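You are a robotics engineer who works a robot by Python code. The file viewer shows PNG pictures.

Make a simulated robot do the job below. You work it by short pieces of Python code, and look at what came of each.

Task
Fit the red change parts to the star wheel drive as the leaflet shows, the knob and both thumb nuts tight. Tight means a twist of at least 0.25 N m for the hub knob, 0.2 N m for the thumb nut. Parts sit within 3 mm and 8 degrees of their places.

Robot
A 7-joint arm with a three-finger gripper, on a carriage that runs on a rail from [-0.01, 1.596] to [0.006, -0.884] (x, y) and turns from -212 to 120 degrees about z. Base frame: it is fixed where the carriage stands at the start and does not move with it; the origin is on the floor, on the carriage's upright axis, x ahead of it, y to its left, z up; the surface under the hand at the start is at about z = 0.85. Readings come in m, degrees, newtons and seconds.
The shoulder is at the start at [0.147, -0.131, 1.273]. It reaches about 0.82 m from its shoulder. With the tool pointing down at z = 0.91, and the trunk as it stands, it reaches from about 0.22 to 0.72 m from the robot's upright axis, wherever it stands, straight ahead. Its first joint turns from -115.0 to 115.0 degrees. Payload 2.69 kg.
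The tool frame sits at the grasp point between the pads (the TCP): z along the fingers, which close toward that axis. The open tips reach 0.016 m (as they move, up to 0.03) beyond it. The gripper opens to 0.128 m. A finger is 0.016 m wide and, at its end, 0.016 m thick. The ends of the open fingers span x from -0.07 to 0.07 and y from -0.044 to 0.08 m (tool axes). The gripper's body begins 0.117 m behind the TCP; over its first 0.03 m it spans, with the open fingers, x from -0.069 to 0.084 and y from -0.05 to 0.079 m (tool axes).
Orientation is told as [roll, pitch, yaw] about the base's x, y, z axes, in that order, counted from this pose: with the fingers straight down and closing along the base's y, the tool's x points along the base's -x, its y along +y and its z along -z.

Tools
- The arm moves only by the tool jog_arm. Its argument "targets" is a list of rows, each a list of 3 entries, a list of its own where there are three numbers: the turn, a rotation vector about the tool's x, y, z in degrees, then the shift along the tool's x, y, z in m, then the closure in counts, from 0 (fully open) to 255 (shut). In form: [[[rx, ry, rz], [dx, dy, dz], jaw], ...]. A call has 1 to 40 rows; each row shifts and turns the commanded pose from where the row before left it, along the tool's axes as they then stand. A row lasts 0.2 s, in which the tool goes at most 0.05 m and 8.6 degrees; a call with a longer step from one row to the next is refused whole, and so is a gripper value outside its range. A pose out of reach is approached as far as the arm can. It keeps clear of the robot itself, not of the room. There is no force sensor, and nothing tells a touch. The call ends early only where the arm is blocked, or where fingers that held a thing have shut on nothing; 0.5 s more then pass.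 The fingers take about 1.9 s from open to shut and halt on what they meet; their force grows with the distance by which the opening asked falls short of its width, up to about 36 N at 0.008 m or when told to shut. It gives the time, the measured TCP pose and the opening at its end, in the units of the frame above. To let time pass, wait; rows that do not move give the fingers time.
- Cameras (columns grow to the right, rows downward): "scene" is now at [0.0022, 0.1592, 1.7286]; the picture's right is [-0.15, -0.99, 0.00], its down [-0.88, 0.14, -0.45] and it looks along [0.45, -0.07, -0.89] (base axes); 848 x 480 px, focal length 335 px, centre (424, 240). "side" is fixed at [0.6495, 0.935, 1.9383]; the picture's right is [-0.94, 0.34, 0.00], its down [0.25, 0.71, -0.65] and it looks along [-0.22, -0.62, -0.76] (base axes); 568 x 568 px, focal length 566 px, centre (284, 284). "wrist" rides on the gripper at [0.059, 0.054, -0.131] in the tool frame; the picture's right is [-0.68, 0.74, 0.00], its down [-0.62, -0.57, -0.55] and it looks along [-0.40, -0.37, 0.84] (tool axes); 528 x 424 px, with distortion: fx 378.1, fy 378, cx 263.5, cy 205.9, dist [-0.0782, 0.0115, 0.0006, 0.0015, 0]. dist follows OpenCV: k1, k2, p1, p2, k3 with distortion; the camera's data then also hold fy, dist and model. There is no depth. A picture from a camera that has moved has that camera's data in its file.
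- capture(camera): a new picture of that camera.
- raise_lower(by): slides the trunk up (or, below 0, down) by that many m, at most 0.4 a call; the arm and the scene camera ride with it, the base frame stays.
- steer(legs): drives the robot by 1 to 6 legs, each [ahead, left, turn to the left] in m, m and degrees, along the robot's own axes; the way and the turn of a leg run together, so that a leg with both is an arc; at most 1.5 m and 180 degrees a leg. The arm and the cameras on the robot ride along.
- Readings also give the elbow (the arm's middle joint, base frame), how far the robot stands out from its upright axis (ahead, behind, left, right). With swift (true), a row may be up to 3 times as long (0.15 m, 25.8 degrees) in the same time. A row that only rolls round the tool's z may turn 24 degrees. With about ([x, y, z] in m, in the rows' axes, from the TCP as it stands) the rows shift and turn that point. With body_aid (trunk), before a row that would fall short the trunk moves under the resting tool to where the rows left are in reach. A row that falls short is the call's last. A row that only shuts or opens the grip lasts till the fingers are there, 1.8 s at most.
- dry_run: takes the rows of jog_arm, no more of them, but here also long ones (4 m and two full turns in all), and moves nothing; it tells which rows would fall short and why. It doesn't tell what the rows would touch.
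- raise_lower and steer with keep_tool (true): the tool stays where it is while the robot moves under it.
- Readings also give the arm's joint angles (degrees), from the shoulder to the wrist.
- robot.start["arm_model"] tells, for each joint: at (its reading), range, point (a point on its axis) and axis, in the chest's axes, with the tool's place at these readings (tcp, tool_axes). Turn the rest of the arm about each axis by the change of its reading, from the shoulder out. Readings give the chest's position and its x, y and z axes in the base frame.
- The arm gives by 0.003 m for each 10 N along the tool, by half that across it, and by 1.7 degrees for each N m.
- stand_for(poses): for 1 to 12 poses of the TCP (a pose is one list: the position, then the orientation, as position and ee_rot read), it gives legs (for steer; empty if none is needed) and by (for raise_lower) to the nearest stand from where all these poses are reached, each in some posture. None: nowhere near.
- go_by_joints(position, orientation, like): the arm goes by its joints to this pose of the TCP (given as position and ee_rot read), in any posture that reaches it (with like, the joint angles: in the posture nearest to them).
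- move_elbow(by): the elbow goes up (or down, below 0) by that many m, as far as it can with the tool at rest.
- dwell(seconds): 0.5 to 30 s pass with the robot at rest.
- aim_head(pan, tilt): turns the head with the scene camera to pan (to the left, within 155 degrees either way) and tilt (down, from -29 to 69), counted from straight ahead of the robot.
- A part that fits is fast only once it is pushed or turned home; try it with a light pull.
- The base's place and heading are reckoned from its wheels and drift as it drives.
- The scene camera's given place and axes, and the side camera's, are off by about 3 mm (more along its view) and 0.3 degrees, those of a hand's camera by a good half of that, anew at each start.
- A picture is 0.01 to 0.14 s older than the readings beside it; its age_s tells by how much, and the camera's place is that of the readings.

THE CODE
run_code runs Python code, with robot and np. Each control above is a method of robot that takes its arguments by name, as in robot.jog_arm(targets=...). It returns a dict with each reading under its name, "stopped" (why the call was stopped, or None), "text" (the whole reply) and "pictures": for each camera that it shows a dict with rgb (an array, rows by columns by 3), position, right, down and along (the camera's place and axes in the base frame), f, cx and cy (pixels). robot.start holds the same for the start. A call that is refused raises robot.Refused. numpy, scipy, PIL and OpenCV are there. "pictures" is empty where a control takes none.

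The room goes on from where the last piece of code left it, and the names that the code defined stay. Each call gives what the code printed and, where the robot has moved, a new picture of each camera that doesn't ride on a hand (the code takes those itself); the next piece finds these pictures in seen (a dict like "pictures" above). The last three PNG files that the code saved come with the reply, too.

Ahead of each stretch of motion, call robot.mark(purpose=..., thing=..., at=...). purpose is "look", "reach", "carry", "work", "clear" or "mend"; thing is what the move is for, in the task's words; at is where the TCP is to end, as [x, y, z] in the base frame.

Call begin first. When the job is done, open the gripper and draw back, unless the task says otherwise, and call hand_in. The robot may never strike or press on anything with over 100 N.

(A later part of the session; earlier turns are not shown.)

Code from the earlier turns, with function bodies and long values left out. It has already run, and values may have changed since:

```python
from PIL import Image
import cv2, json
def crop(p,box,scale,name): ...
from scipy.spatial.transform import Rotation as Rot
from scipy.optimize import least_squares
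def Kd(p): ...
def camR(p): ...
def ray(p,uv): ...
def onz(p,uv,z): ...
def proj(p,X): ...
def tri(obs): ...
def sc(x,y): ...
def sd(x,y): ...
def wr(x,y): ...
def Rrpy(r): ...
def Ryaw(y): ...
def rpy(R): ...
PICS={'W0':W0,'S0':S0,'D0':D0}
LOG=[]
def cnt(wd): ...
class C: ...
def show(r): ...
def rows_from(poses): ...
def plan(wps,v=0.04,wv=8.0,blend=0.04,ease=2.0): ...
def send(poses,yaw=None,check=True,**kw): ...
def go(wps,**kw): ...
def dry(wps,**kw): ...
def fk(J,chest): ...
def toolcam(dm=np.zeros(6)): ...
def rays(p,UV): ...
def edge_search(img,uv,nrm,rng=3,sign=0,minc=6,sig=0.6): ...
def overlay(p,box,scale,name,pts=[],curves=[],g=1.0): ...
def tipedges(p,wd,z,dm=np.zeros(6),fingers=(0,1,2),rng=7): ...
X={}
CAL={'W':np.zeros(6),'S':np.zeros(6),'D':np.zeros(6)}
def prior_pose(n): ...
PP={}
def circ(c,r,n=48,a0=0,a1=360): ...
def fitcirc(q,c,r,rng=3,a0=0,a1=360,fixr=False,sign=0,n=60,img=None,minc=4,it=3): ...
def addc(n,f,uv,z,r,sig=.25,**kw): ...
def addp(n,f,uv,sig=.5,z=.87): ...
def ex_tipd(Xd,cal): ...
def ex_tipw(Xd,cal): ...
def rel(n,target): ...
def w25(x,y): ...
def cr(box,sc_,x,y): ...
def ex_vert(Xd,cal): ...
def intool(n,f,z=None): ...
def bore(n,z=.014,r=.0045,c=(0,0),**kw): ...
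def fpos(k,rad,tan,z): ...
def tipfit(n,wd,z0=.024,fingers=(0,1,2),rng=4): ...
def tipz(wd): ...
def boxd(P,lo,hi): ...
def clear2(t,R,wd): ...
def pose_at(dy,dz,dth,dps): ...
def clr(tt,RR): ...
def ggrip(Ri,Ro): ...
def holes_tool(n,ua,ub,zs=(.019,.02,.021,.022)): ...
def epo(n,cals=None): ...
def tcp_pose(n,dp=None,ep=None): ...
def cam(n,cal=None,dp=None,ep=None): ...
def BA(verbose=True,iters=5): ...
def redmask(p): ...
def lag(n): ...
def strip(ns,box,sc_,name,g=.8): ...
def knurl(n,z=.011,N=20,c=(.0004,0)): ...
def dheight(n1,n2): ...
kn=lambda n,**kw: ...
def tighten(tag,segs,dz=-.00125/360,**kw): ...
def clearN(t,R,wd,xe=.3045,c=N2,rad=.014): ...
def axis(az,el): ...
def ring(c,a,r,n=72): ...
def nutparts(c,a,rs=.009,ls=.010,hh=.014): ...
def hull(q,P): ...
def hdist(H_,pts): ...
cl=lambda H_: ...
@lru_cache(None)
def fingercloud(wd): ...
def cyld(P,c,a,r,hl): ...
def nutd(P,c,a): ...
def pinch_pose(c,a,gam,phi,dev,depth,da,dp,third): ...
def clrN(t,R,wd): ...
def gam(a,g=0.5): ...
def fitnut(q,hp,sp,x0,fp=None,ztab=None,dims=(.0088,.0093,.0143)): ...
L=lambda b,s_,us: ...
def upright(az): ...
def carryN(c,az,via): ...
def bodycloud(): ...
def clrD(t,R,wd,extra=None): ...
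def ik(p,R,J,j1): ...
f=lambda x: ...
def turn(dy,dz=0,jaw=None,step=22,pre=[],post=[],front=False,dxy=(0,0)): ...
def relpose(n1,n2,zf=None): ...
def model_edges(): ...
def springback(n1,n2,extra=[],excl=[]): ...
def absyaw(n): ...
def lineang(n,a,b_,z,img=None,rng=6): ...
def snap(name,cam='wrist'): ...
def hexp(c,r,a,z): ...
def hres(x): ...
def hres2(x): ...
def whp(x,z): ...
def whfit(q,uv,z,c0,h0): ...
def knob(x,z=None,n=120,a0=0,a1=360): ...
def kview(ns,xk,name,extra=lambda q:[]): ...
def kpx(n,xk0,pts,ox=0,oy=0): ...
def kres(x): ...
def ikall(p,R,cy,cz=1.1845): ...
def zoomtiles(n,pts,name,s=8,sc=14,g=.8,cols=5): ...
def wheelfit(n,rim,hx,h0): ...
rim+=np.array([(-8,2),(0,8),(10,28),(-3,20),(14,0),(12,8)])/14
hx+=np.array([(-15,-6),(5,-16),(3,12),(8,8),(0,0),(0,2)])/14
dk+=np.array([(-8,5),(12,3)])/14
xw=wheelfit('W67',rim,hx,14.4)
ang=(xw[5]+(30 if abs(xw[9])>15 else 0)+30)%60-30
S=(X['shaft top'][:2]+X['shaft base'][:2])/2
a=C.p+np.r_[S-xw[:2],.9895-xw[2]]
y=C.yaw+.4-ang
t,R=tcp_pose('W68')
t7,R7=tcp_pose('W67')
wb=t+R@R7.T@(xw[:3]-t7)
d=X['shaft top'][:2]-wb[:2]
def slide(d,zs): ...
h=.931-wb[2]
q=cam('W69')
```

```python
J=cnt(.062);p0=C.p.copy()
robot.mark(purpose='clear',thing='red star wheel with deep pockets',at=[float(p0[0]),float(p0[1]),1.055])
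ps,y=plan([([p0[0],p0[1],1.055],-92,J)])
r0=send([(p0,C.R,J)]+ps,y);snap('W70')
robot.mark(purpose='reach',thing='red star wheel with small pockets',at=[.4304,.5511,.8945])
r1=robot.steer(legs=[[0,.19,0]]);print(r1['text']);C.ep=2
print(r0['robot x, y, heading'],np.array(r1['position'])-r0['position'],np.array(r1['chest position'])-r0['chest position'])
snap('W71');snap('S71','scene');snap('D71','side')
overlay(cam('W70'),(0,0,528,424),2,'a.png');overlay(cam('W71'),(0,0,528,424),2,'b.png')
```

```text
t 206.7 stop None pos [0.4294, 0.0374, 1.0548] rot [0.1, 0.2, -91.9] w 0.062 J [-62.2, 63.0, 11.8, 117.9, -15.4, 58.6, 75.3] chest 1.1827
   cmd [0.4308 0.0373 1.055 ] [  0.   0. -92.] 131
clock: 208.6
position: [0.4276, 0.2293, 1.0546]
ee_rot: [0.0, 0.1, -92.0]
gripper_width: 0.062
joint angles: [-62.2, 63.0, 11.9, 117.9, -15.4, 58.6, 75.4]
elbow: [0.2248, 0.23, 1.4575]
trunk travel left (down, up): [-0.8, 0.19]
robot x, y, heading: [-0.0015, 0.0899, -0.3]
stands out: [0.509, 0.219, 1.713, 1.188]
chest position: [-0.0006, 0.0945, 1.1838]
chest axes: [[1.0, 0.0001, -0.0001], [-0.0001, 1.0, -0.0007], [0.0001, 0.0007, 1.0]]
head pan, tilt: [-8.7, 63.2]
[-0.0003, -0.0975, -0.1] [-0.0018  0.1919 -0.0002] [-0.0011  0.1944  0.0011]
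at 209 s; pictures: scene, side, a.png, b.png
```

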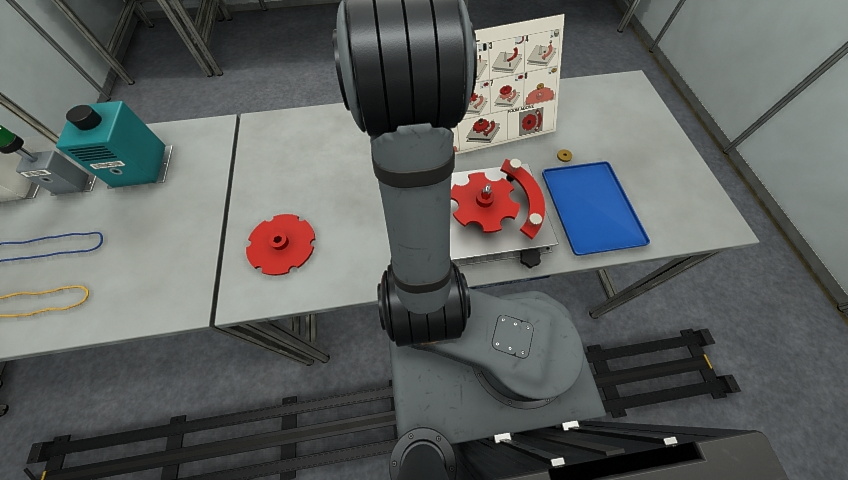

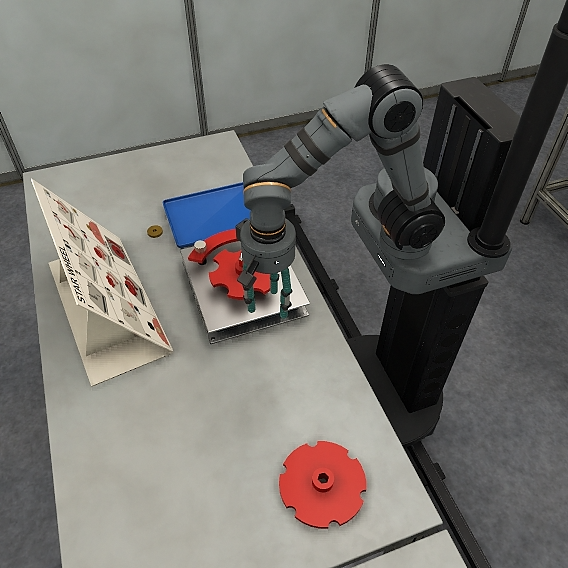

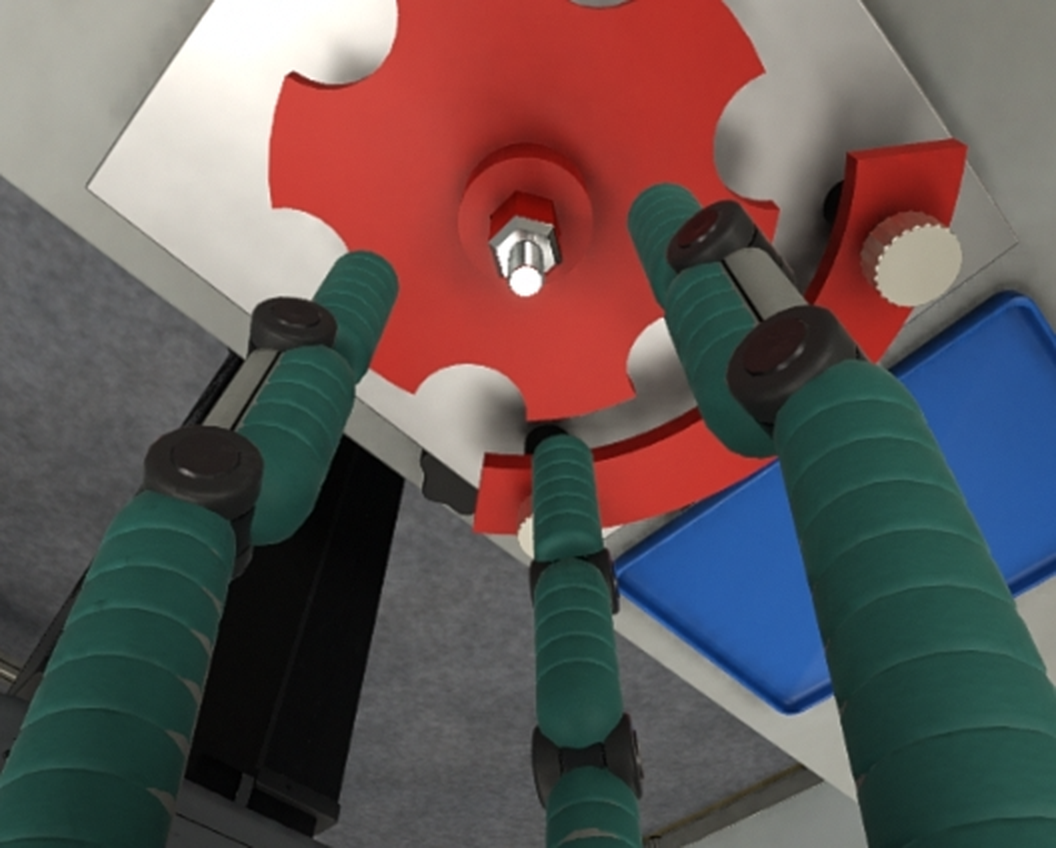

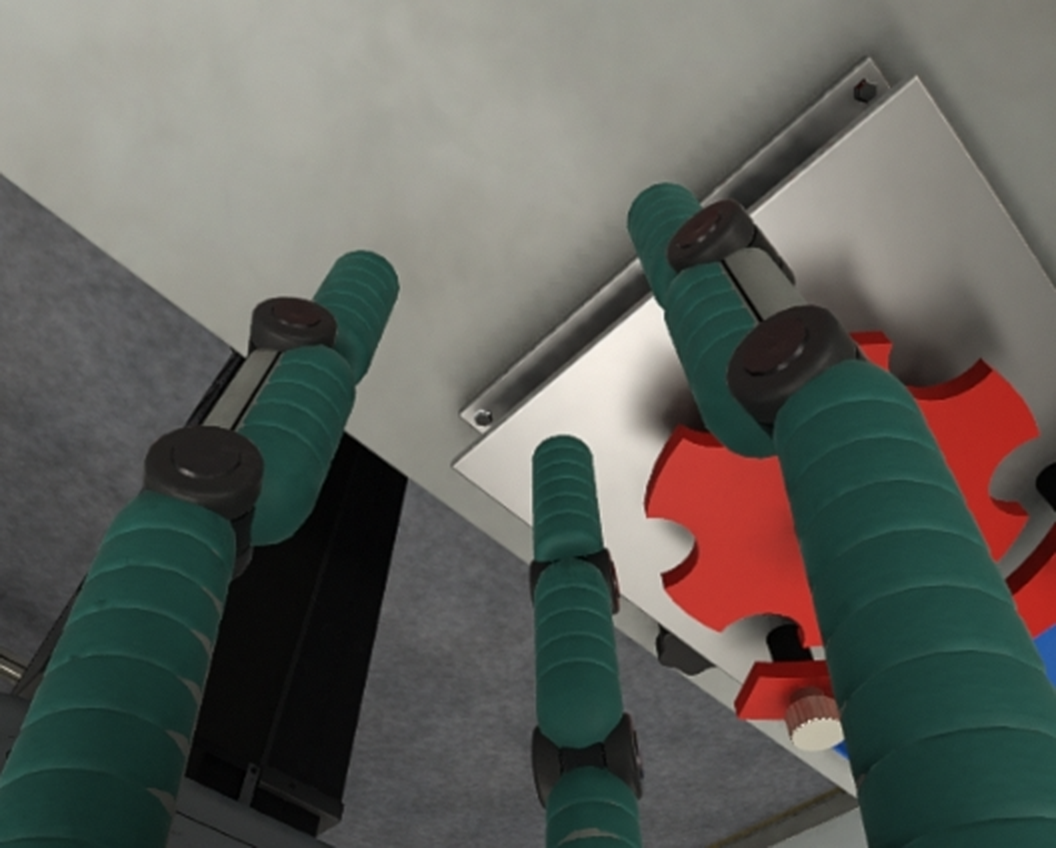

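```python
C.p=C.p+[-.0012,.1915,0];show(r1)
for n in('W71','S71'): PICS[n]['rd']=LOG[-1][0];PICS[n]['cmd']=(C.p.copy(),C.R.copy(),C.jaw);PP.pop(n,None)
addp('W70','c near left',wr(87,187));addp('W70','c far right',wr(1018,241));addp('W70','shaft top',wr(526,281),sig=.4)
addp('W71','c near left',wr(452,466));addp('W71','c far left',wr(917,75.5))
BA(['shaft top']);lag('W71')
g2=rel('W71',[.4304,.5511,.8945]);print(g2)
assert abs(g2[2]-.894)<.002
g2[2]=.8937
go([([g2[0],g2[1],.985],-78.6,J),(g2,-78.6,J)],blend=.05)
snap('W72');lag('W72');q=cam('W72');overlay(q,(0,0,528,424),2,'a.png',pts=[proj(q,whp([.4304,.5511,.085,22.7,7.7],.861))],curves=[proj(q,circ([.4304,.5511,.879],.021)),proj(q,hexp([.4304,.5511],.0115,22.7,.879))])
```

```text
t 208.6 stop None pos [0.4276, 0.2293, 1.0546] rot [0.0, 0.1, -92.0] w 0.062 J [-62.2, 63.0, 11.9, 117.9, -15.4, 58.6, 75.4] chest 1.1838
   cmd [0.4296 0.2288 1.055 ] [  0.   0. -92.] 131
chi2 138.3 n 187
W [1.16 0.38 0.25] [ 0.158 -0.235 -0.031] sd [0.2  0.2  0.33]
E2 [-0.16 -1.5  -0.01] [-0.     0.     0.067] sd [0.78 1.27 0.1 ]
shaft top        [0.4293 0.0382 1.0034] [0.33 0.32 0.46] 7 {}
W71 tcp [0.4268 0.228  1.0552] off mm [-2.8 -0.8  0.2] lag [ 0.15 -0.04  0.06]
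[0.4332 0.5519 0.8943]
t 211.6 stop None pos [0.4313, 0.5523, 0.8935] rot [-0.1, 0.1, -78.6] w 0.062 J [-73.2, 30.0, 56.5, 78.0, -13.8, 53.0, 107.7] chest 1.1838
   cmd [0.4332 0.5519 0.8937] [  0.    0.  -78.6] 131
W72 tcp [0.4305 0.5511 0.8942] off mm [-2.7 -0.7  0.5] lag [0.13 0.09 0.07]
at 212 s; pictures: scene, side, a.png
```

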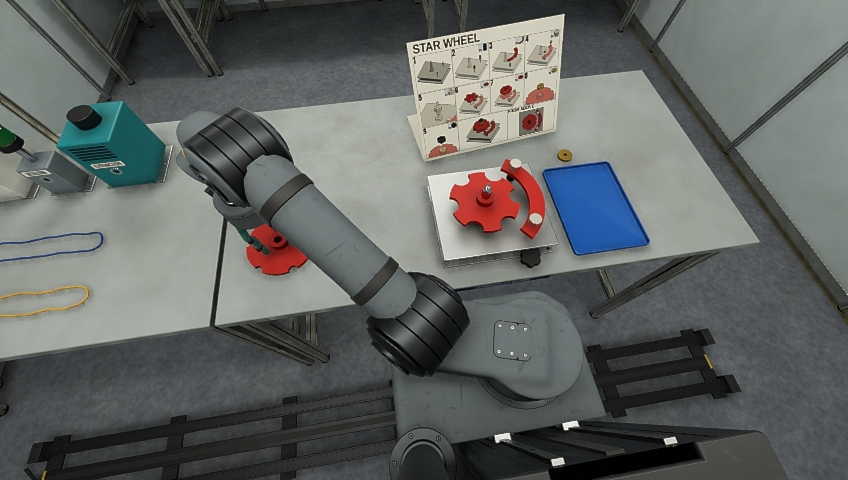

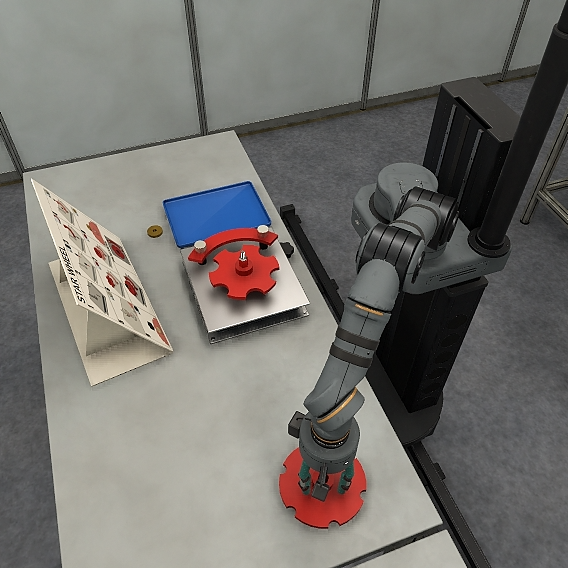

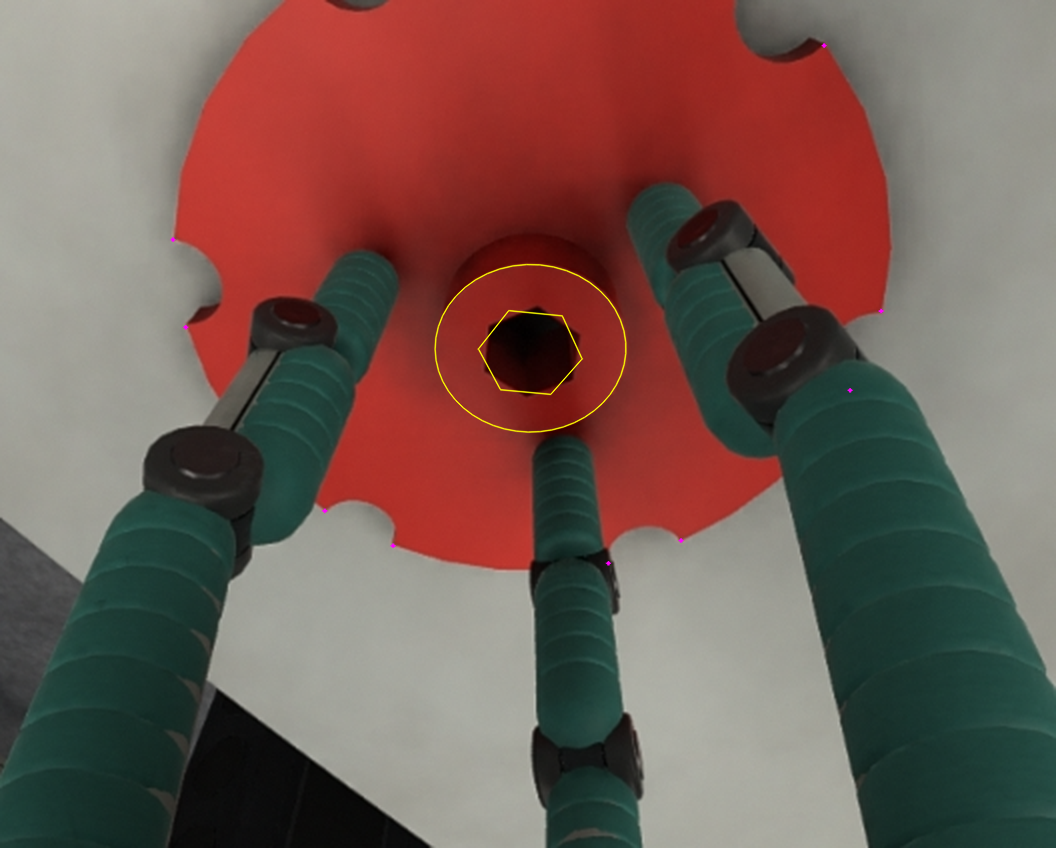

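```python
send([(C.p,C.R,189)])
a=np.array([.4318,.0388,1.06])
robot.mark(purpose='carry',thing='red star wheel with small pockets',at=[.4318,.0388,1.002])
go([([C.p[0],C.p[1],.97],-78.6,189),([a[0],.24,1.075],-73,189),([a[0],a[1],1.078],-71.3,189),(a,-71.3,189)],v=.04,blend=[.04,.08,.02])
snap('W73');lag('W73');q=cam('W73');overlay(q,(0,0,528,424),2,'a.png',pts=[proj(q,X[k]) for k in ['c near left','c near right','c far right','c far left']])
```

```text
t 212.7 stop None pos [0.4314, 0.5522, 0.8934] rot [0.0, 0.1, -78.7] w 0.0404 J [-73.3, 30.1, 56.5, 78.1, -13.8, 52.9, 107.8] chest 1.1838
   cmd [0.4332 0.5519 0.8937] [  0.    0.  -78.6] 189
t 216.7 stop None pos [0.4303, 0.0407, 1.0586] rot [0.2, 0.3, -71.4] w 0.0404 J [-37.3, 68.6, 10.4, 119.3, -15.4, 58.9, 24.0] chest 1.1855
   cmd [0.4318 0.0388 1.06  ] [  0.    0.  -71.3] 189
W73 tcp [0.4303 0.0395 1.0586] off mm [-1.5  0.7 -1.4] lag [ 0.29 -0.07  0.02]
at 217 s; pictures: scene, side, a.png
```

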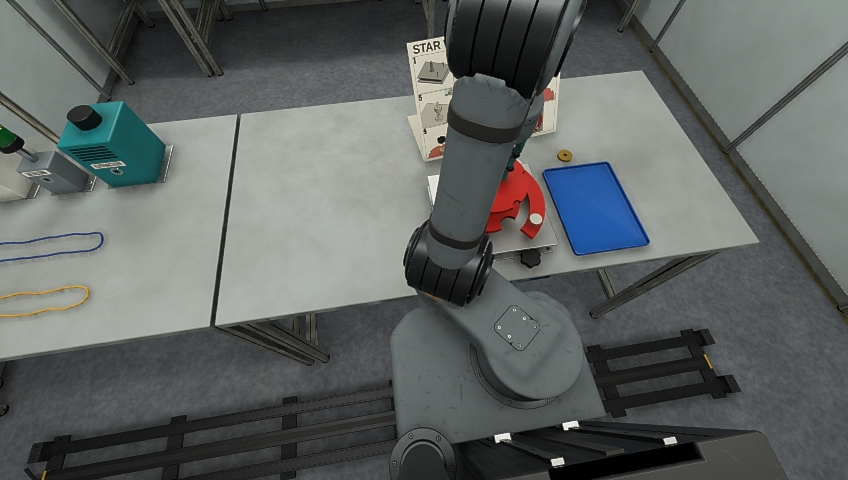

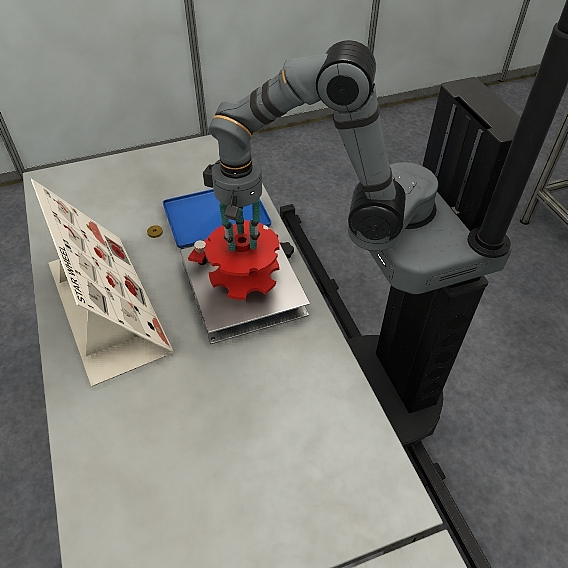

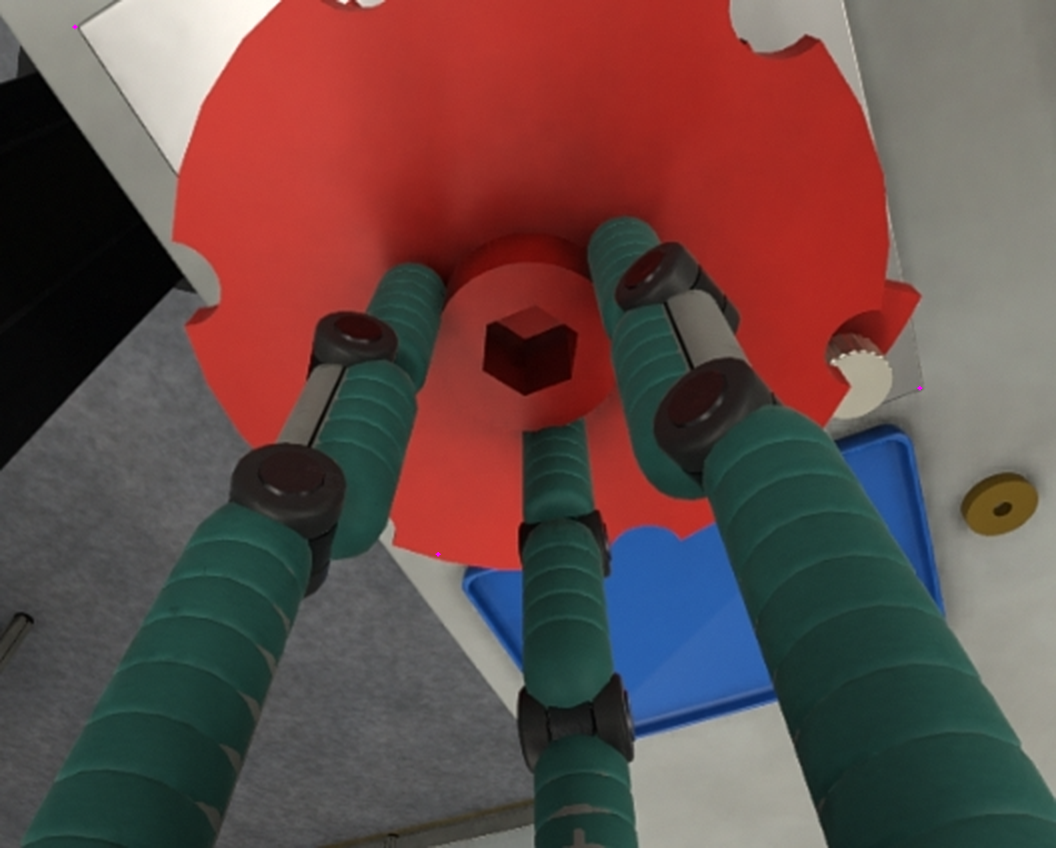

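```python
rim=np.array([wr(*u) for u in[(172,240),(185,327),(392,545),(681,541),(820,40),(884,309)]]);hx=np.array([wr(*u) for u in[(534,305),(578,332),(572,376),(526,395),(482,370),(487,325)]]);dk=np.array([wr(78,27),wr(922,390),wr(1003,507)])
addp('W73','c near left',dk[0]);addp('W73','c far right',dk[1]);BA(['shaft top'])
zoomtiles('W73',np.vstack([rim,hx,dk]),'c.png');print(proj(cam('W73'),X['washer']),dk[2])
xw=wheelfit('W73',rim,hx,7.7)
ang=(xw[5]+(30 if xw[6]<15 else 0)+30)%60-30;print('angle',ang)
a=C.p+np.r_[X['shaft top'][:2]-xw[:2],.9895-xw[2]];y=C.yaw+.4-ang;print(a-C.p,y)
assert np.linalg.norm((a-C.p)[:2])<.004 and abs(y-C.yaw)<3
go([(a,y,189)],v=.02)
snap('W74');lag('W74');q=cam('W74');overlay(q,(225,135,305,205),10,'b.png',curves=[proj(q,circ(X['shaft top'],.004)),proj(q,hexp(S,.0086,.4,.986))],g=.7)
```

```text
chi2 141.1 n 191
W [1.15 0.37 0.24] [ 0.155 -0.226 -0.039] sd [0.2  0.2  0.33]
E2 [-0.54 -1.36 -0.01] [0.    0.    0.107] sd [0.55 0.88 0.1 ]
shaft top        [0.4293 0.0382 1.0034] [0.33 0.31 0.46] 7 {}
[[499.9713 254.2393]] [501. 253.]
W73 wheel bottom [0.4297 0.0408 1.0155] tilt [-0.16 -0.19] ang -1919.64 half -1897.47 hex r,h,dang [   0.0114    0.0277 1921.0641] res 0.4 from tcp mm [  0.16   0.58 -42.98]
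angle -29.636880172193287
[-0.0004 -0.0026 -0.026 ] -41.263119827806705
Traceback (most recent call last):
  File "code114", line 7, in <module>
    assert np.linalg.norm((a-C.p)[:2])<.004 and abs(y-C.yaw)<3
           ^^^^^^^^^^^^^^^^^^^^^^^^^^^^^^^^^^^^^^^^^^^^^^^^^^^
AssertionError
at 217 s; pictures: c.png
```

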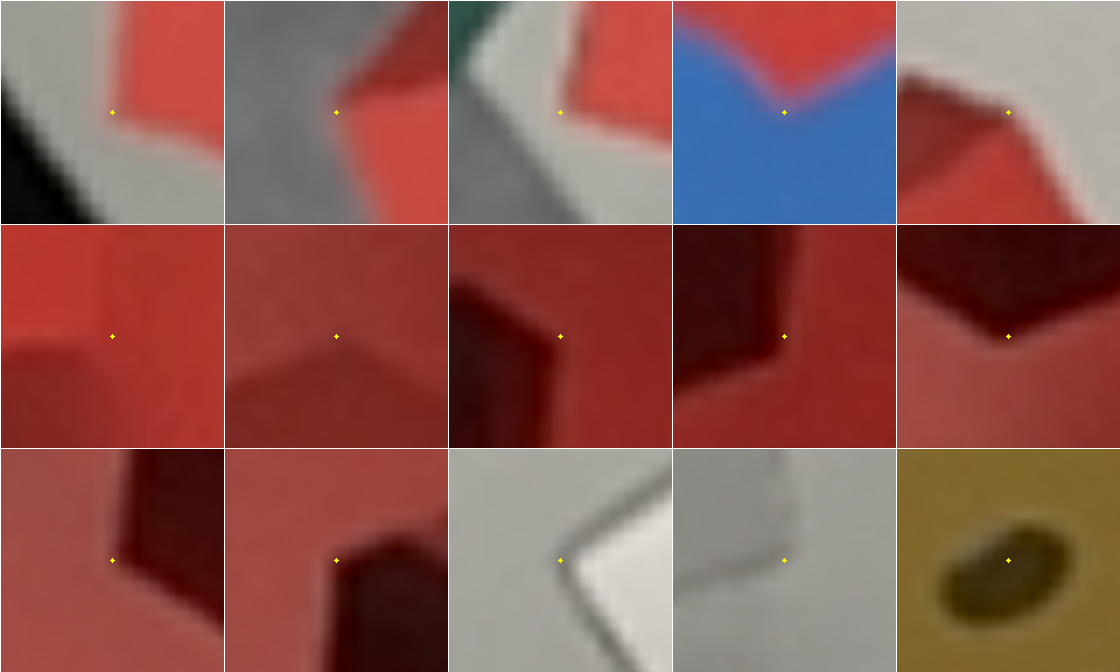

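```python
y=C.yaw
go([(a,y,189)],v=.02)
snap('W74');lag('W74');q=cam('W74');overlay(q,(225,135,305,205),10,'b.png',curves=[proj(q,circ(X['shaft top'],.004)),proj(q,hexp(S,.0086,.4,.986))],g=.7)
```

```text
t 217.7 stop None pos [0.4299, 0.0365, 1.0343] rot [0.2, 0.3, -71.4] w 0.0404 J [-37.8, 69.8, 13.6, 121.8, -13.4, 52.2, 25.3] chest 1.1855
   cmd [0.4314 0.0362 1.034 ] [  0.    0.  -71.3] 189
W74 tcp [0.4288 0.0363 1.034 ] off mm [-2.6  0.  -0. ] lag [ 0.32 -0.06  0.06]
at 218 s; pictures: scene, side, b.png
```

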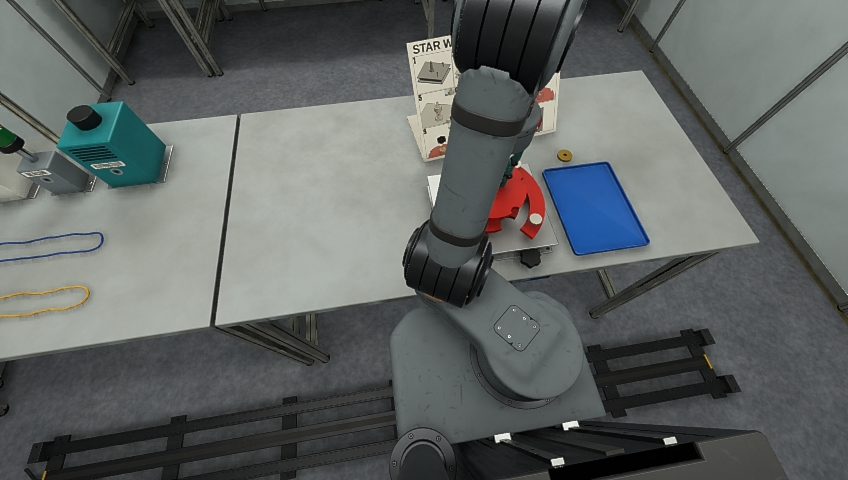

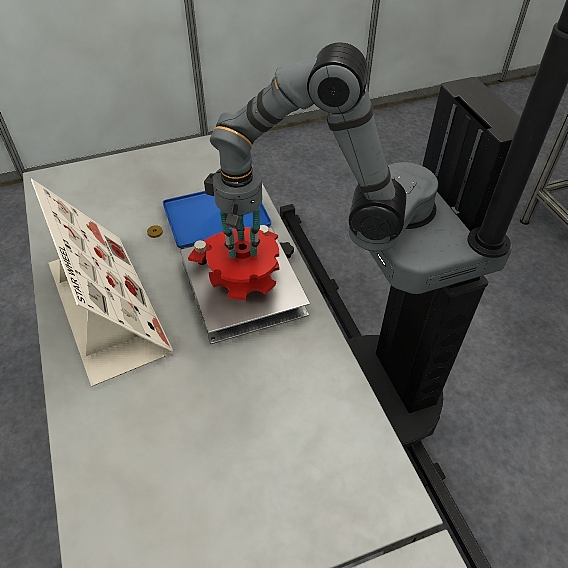

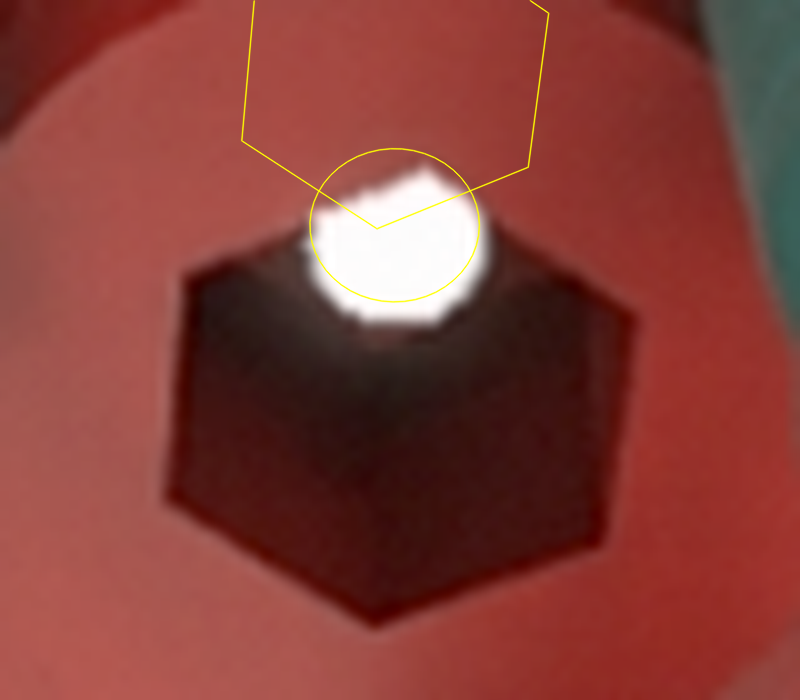

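```python
addp('W74','shaft top',cr((225,135),10,398,247),sig=.4);BA(['shaft top'])
t,R=tcp_pose('W74');t7,R7=tcp_pose('W73');wb=t+R@R7.T@np.array([.00016,.00058,-.04298]);d=X['shaft top'][:2]-wb[:2];print(wb,d)
assert np.linalg.norm(d)<.002
h=.9585-wb[2]
slide(d,[-.002,-.005,-.009,-.014,-.021,h+.005,h+.0015,h])
snap('W75');lag('W75');q=cam('W75');overlay(q,(0,0,528,424),2,'a.png',curves=[proj(q,circ(X['shaft top'],.004)),proj(q,circ(np.r_[S,.987],.021)),proj(q,circ(X['washer'],.02))])
```

```text
chi2 143.1 n 193
W [1.16 0.39 0.25] [ 0.16  -0.229 -0.036] sd [0.2  0.2  0.33]
E2 [-0.43 -1.03 -0.02] [-0.     0.     0.118] sd [0.47 0.84 0.1 ]
shaft top        [0.4293 0.0382 1.0035] [0.33 0.31 0.46] 8 {}
[0.4292 0.0377 0.9908] [0.0001 0.0005]
t 219.5 stop None pos [0.4289, 0.0374, 1.0015] rot [0.1, 0.2, -71.4] w 0.0404 J [-38.9, 70.9, 18.3, 124.3, -11.1, 43.7, 27.8] chest 1.1856
   cmd [0.4315 0.0367 1.0017] [  0.    0.  -71.3] 189
W75 tcp [0.4287 0.0374 1.0019] off mm [-2.8  0.6  0.1] lag [0.21 0.01 0.07]
at 220 s; pictures: scene, side, a.png
```

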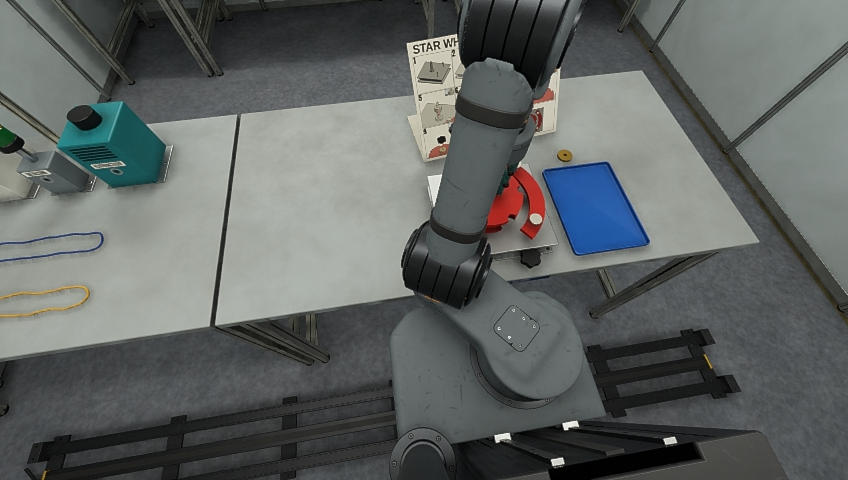

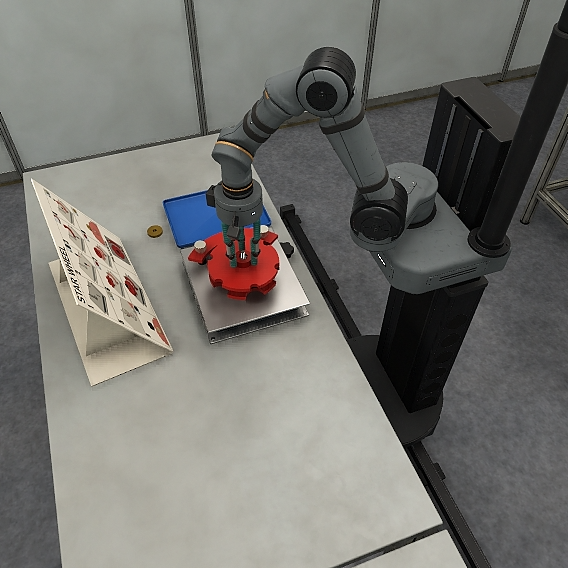

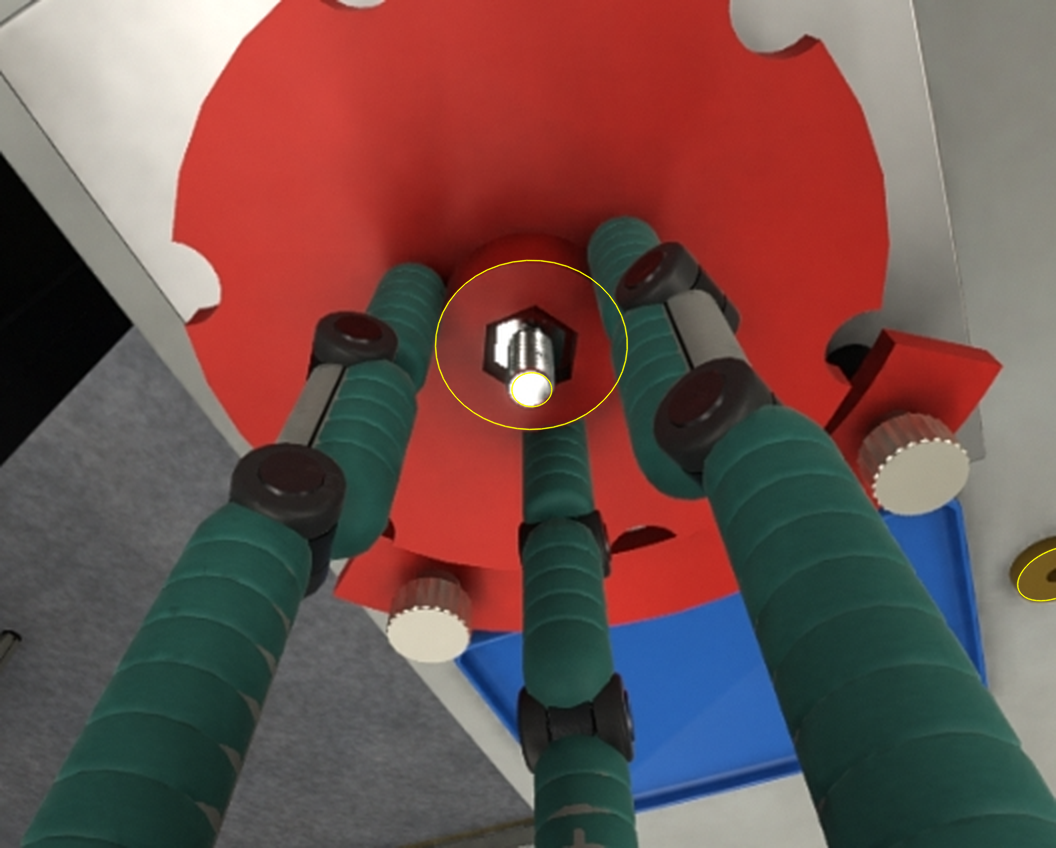

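```python
J=cnt(.056);p0=C.p.copy();g=np.array([.6008+.0023,-.2574,.8845])
wps=[([p0[0],p0[1],1.06],-72,J),([g[0],g[1],.985],-85,J),(g,-85,J)]
dry(wps,blend=[.025,.05])
robot.mark(purpose='clear',thing='red star wheel with small pockets',at=[float(p0[0]),float(p0[1]),1.04])
send([(p0,C.R,J)])
ps,y=plan(wps,blend=[.025,.05]);print([(p[0]).round(3) for p in ps])
robot.mark(purpose='reach',thing='brass washer',at=g.tolist())
send(ps,y)
snap('W76');lag('W76');q=cam('W76');overlay(q,(0,0,528,424),2,'a.png',curves=[proj(q,circ(X['washer'],.02)),proj(q,circ(X['washer'],.0054))])
```

```text
15 every row is in reach
t 220.3 stop None pos [0.428, 0.0382, 1.0003] rot [0.0, 0.2, -71.2] w 0.0554 J [-39.0, 71.1, 18.4, 124.5, -11.0, 43.2, 27.8] chest 1.1855
   cmd [0.4315 0.0367 1.0017] [  0.    0.  -71.3] 143
[array([0.431, 0.037, 1.008]), array([0.431, 0.037, 1.029]), array([0.438, 0.025, 1.055]), array([ 0.458, -0.009,  1.048]), array([ 0.478, -0.043,  1.04 ]), array([ 0.498, -0.076,  1.031]), array([ 0.517, -0.11 ,  1.023]), array([ 0.537, -0.144,  1.014]), array([ 0.557, -0.178,  1.005]), array([ 0.576, -0.211,  0.997]), array([ 0.594, -0.243,  0.981]), array([ 0.603, -0.257,  0.945]), array([ 0.603, -0.257,  0.911]), array([ 0.603, -0.257,  0.891]), array([ 0.603, -0.257,  0.884])]
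t 223.8 stop None pos [0.6005, -0.2557, 0.882] rot [0.0, 0.1, -85.2] w 0.0554 J [10.0, 29.7, 70.9, 48.3, -19.8, 71.6, 25.7] chest 1.1855
   cmd [ 0.6031 -0.2574  0.8845] [  0.   0. -85.] 143
W76 tcp [ 0.6007 -0.2553  0.8826] off mm [-2.4  2.1 -1.9] lag [ 0.09  0.02 -0.08]
at 224 s; pictures: scene, side, a.png
```

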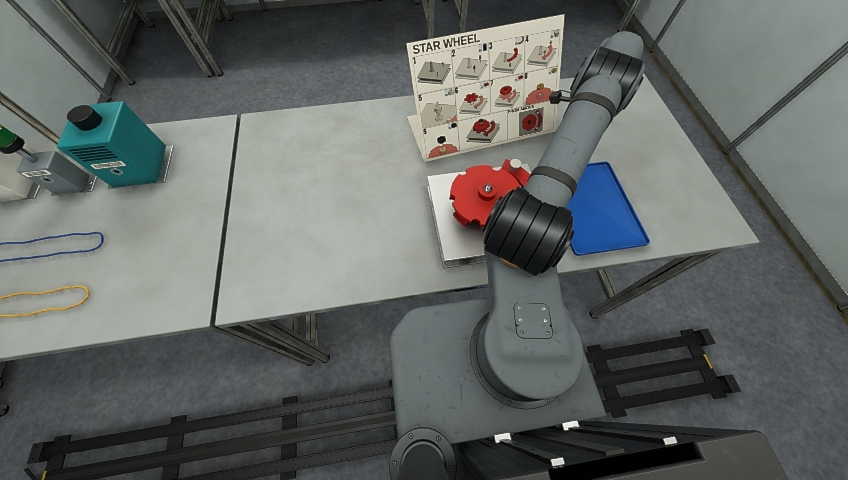

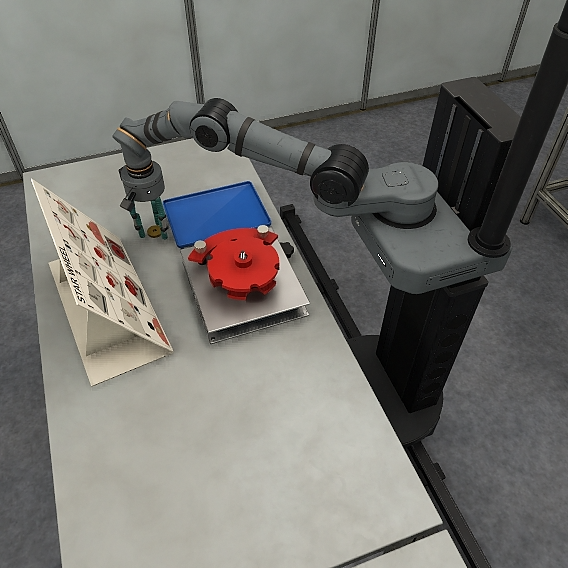

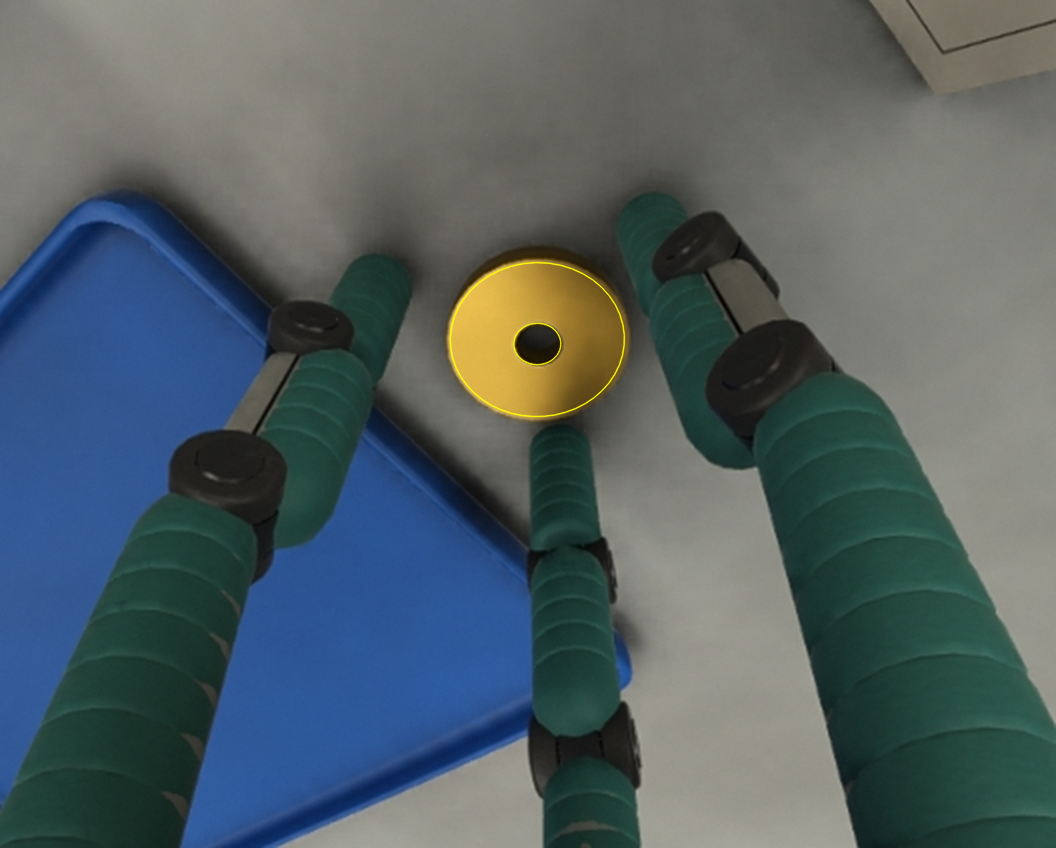

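```python
p=C.p+[0,-.002,-.0007]
send([(p,C.R,160),(p,C.R,185)]);snap('W77');bore('W77',.023,.0054,rng=3)
assert LOG[-1][0]['gripper_width']>.038
a=np.array([.4318,.0372,1.044])
robot.mark(purpose='carry',thing='brass washer',at=[.4318,.0372,1.018])
go([([p[0]-.005,p[1]+.005,1.0],-83,185),([a[0],a[1],1.065],-72,185),(a,-72,185)],v=.035,blend=[.06,.02])
snap('W78');lag('W78');bore('W78',.023,.0054,rng=3);q=cam('W78');overlay(q,(0,0,528,424),2,'a.png',pts=[proj(q,X[k]) for k in ['c near left','c near right','c far right','c far left']],curves=[proj(q,circ(X['shaft top'],.004)),proj(q,circ(np.r_[S,.987],.021))])
```

```text
t 224.8 stop None pos [0.5997, -0.2573, 0.8812] rot [0.0, 0.0, -85.2] w 0.0396 J [10.4, 29.4, 71.1, 47.9, -19.8, 71.8, 25.5] chest 1.1855
   cmd [ 0.6031 -0.2594  0.8838] [  0.   0. -85.] 185
W77 held [ 0.0006 -0.0005  0.023 ] 0.00544 0.1 60
t 228.3 stop None pos [0.4294, 0.0379, 1.0437] rot [0.0, 0.4, -72.0] w 0.0396 J [-34.2, 65.3, 10.9, 122.7, -14.1, 54.5, 26.2] chest 1.1835
   cmd [0.4318 0.0372 1.044 ] [  0.   0. -72.] 185
W78 tcp [0.4283 0.0379 1.0442] off mm [-3.5  0.7  0.2] lag [0.37 0.13 0.14]
W78 held [ 0.0006 -0.0005  0.023 ] 0.00544 0.01 60
at 228 s; pictures: scene, side, a.png
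```

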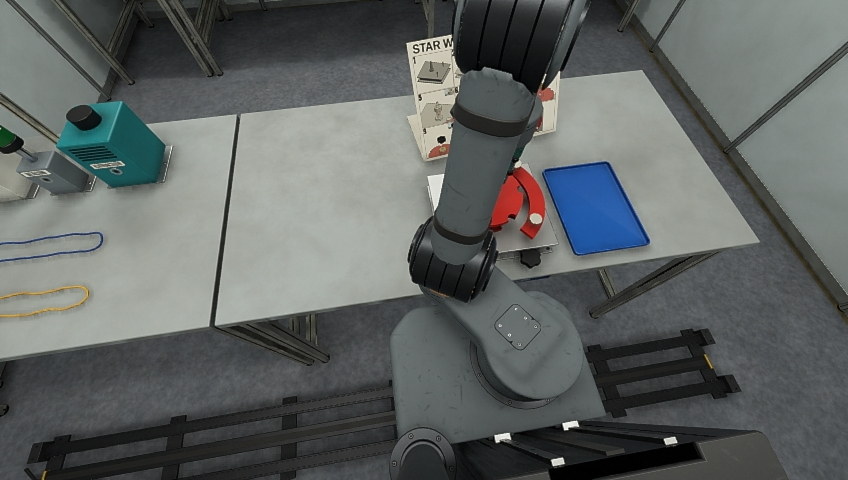

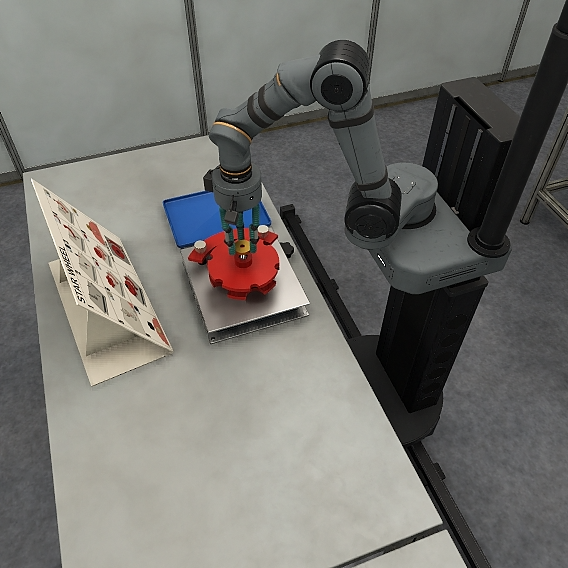

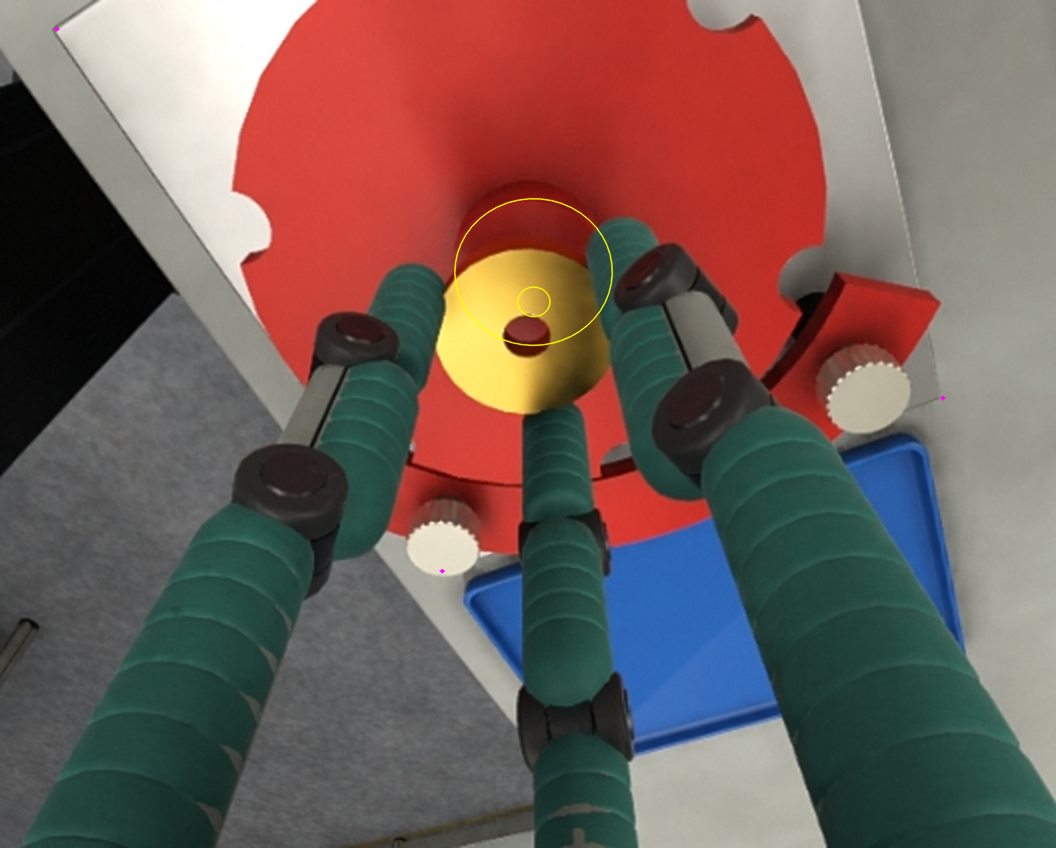

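```python
dk=np.array([wr(54,28),wr(941,398)]);addp('W78','c near left',dk[0]);addp('W78','c far right',dk[1])
e=addc('W75','shaft top',None,1.0035,.004,rng=2,sign=-1)
BA(['shaft top'])
tc=toolcam(CAL['W']);tc['rgb']=PICS['W78']['rgb']
print(tcp_pose('W77')[0])
ct,rt=bore('W78',.0238,.0054,rng=3);co,ro=bore('W78',.0238,.0205,rng=3,sign=-1)
for th in(.005,.006,.007,.008): print(th,proj(tc,ct+[-rt*.738,-rt*.675,th])*2+1)
overlay(tc,(215,85,315,215),8,'a.png',curves=[proj(tc,circ(ct,rt)),proj(tc,circ(ct+[0,0,.006],rt)),proj(tc,circ(co,ro)),proj(cam('W78'),circ(np.r_[S,.987],.021))],g=.7)
t,R=tcp_pose('W78');wb=t+R@(ct+[0,0,.0065]);print(wb,X['shaft top']-wb);zoomtiles('W78',dk,'b.png')
```

```text
W75 shaft top [0.429  0.0386 1.0035] r 0.0041 res 0.11 n 60
chi2 145.5 n 199
W [1.16 0.4  0.26] [ 0.161 -0.232 -0.034] sd [0.2  0.2  0.33]
E2 [-0.19 -1.46 -0.02] [-0.     0.     0.144] sd [0.41 0.74 0.1 ]
shaft top        [0.4293 0.0382 1.0035] [0.33 0.31 0.45] 9 {}
[ 0.6003 -0.2574  0.8825]
W78 held [ 0.0003 -0.0008  0.0238] 0.00547 0.01 60
W78 held [ 0.0002 -0.0008  0.0238] 0.02125 0.1 37
0.005 [[526.9686 347.1435]]
0.006 [[526.9705 345.1516]]
0.007 [[526.9725 343.1782]]
0.008 [[526.9745 341.223 ]]
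[0.428  0.0376 1.0138] [ 0.0013  0.0006 -0.0103]
at 228 s; pictures: a.png, b.png
```

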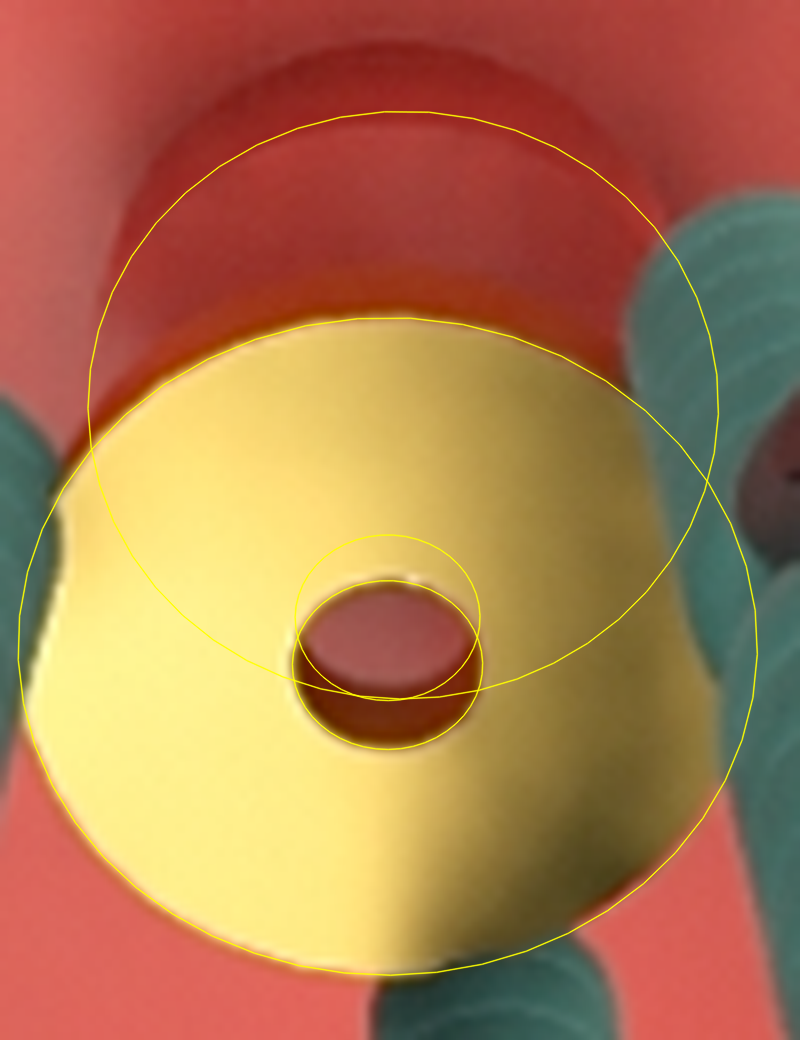

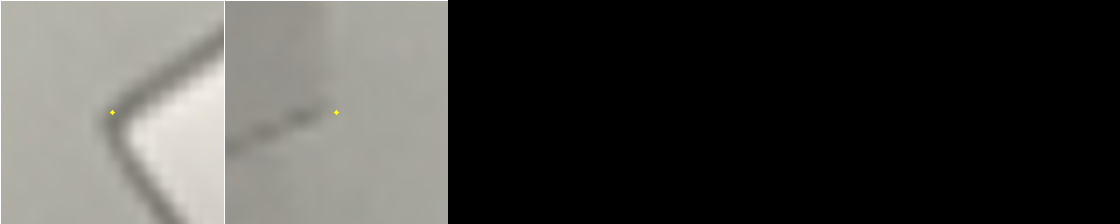

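```python
dk+=np.array([(-8,12),(-8,-3)])/14;addp('W78','c near left',dk[0]);addp('W78','c far right',dk[1]);BA(['shaft top'])
ct,rt=bore('W78',.023,.0054,rng=3);t,R=tcp_pose('W78');wb=t+R@(ct+[0,0,.008])
q=cam('W78');hub=[fitcirc(q,np.r_[S,z_],.021,rng=3,a0=10,a1=120,fixr=True,minc=1.5,sign=s_)[0] for z_,s_ in((.987,-1),(.969,1))];print(wb,X['shaft top'],hub)
tg=(X['shaft top'][:2]+np.mean(hub,0)[:2])/2;d=tg-wb[:2];print(d)
assert np.linalg.norm(d)<.0025
slide(d,[(1.005-wb[2])*.6,1.005-wb[2]])
snap('W79');lag('W79');q=cam('W79');tc['rgb']=q['rgb']
overlay(q,(240,145,290,190),18,'a.png',curves=[proj(q,circ(X['shaft top'],.004)),proj(tc,circ(ct+[0,0,.008],rt))],g=.7)
```

```text
chi2 147.7 n 199
W [1.17 0.4  0.26] [ 0.162 -0.236 -0.03 ] sd [0.2  0.2  0.33]
E2 [-0.11 -1.22 -0.02] [-0.     0.     0.115] sd [0.41 0.74 0.1 ]
shaft top        [0.4293 0.0382 1.0035] [0.33 0.31 0.45] 9 {}
W78 held [ 0.0006 -0.0005  0.023 ] 0.00544 0.01 60
[0.4286 0.0381 1.0132] [0.4293 0.0382 1.0035] [array([0.4287, 0.0379, 0.987 ]), array([0.4287, 0.0379, 0.969 ])]
[ 0.0004 -0.    ]
t 229.2 stop None pos [0.4298, 0.038, 1.0355] rot [0.1, 0.3, -72.0] w 0.0396 J [-34.5, 65.6, 11.9, 123.4, -13.4, 52.3, 26.9] chest 1.1836
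   cmd [0.4322 0.0372 1.0358] [  0.   0. -72.] 185
W79 tcp [0.4294 0.0379 1.0366] off mm [-2.8  0.8  0.8] lag [0.31 0.02 0.13]
at 229 s; pictures: scene, side, a.png
```

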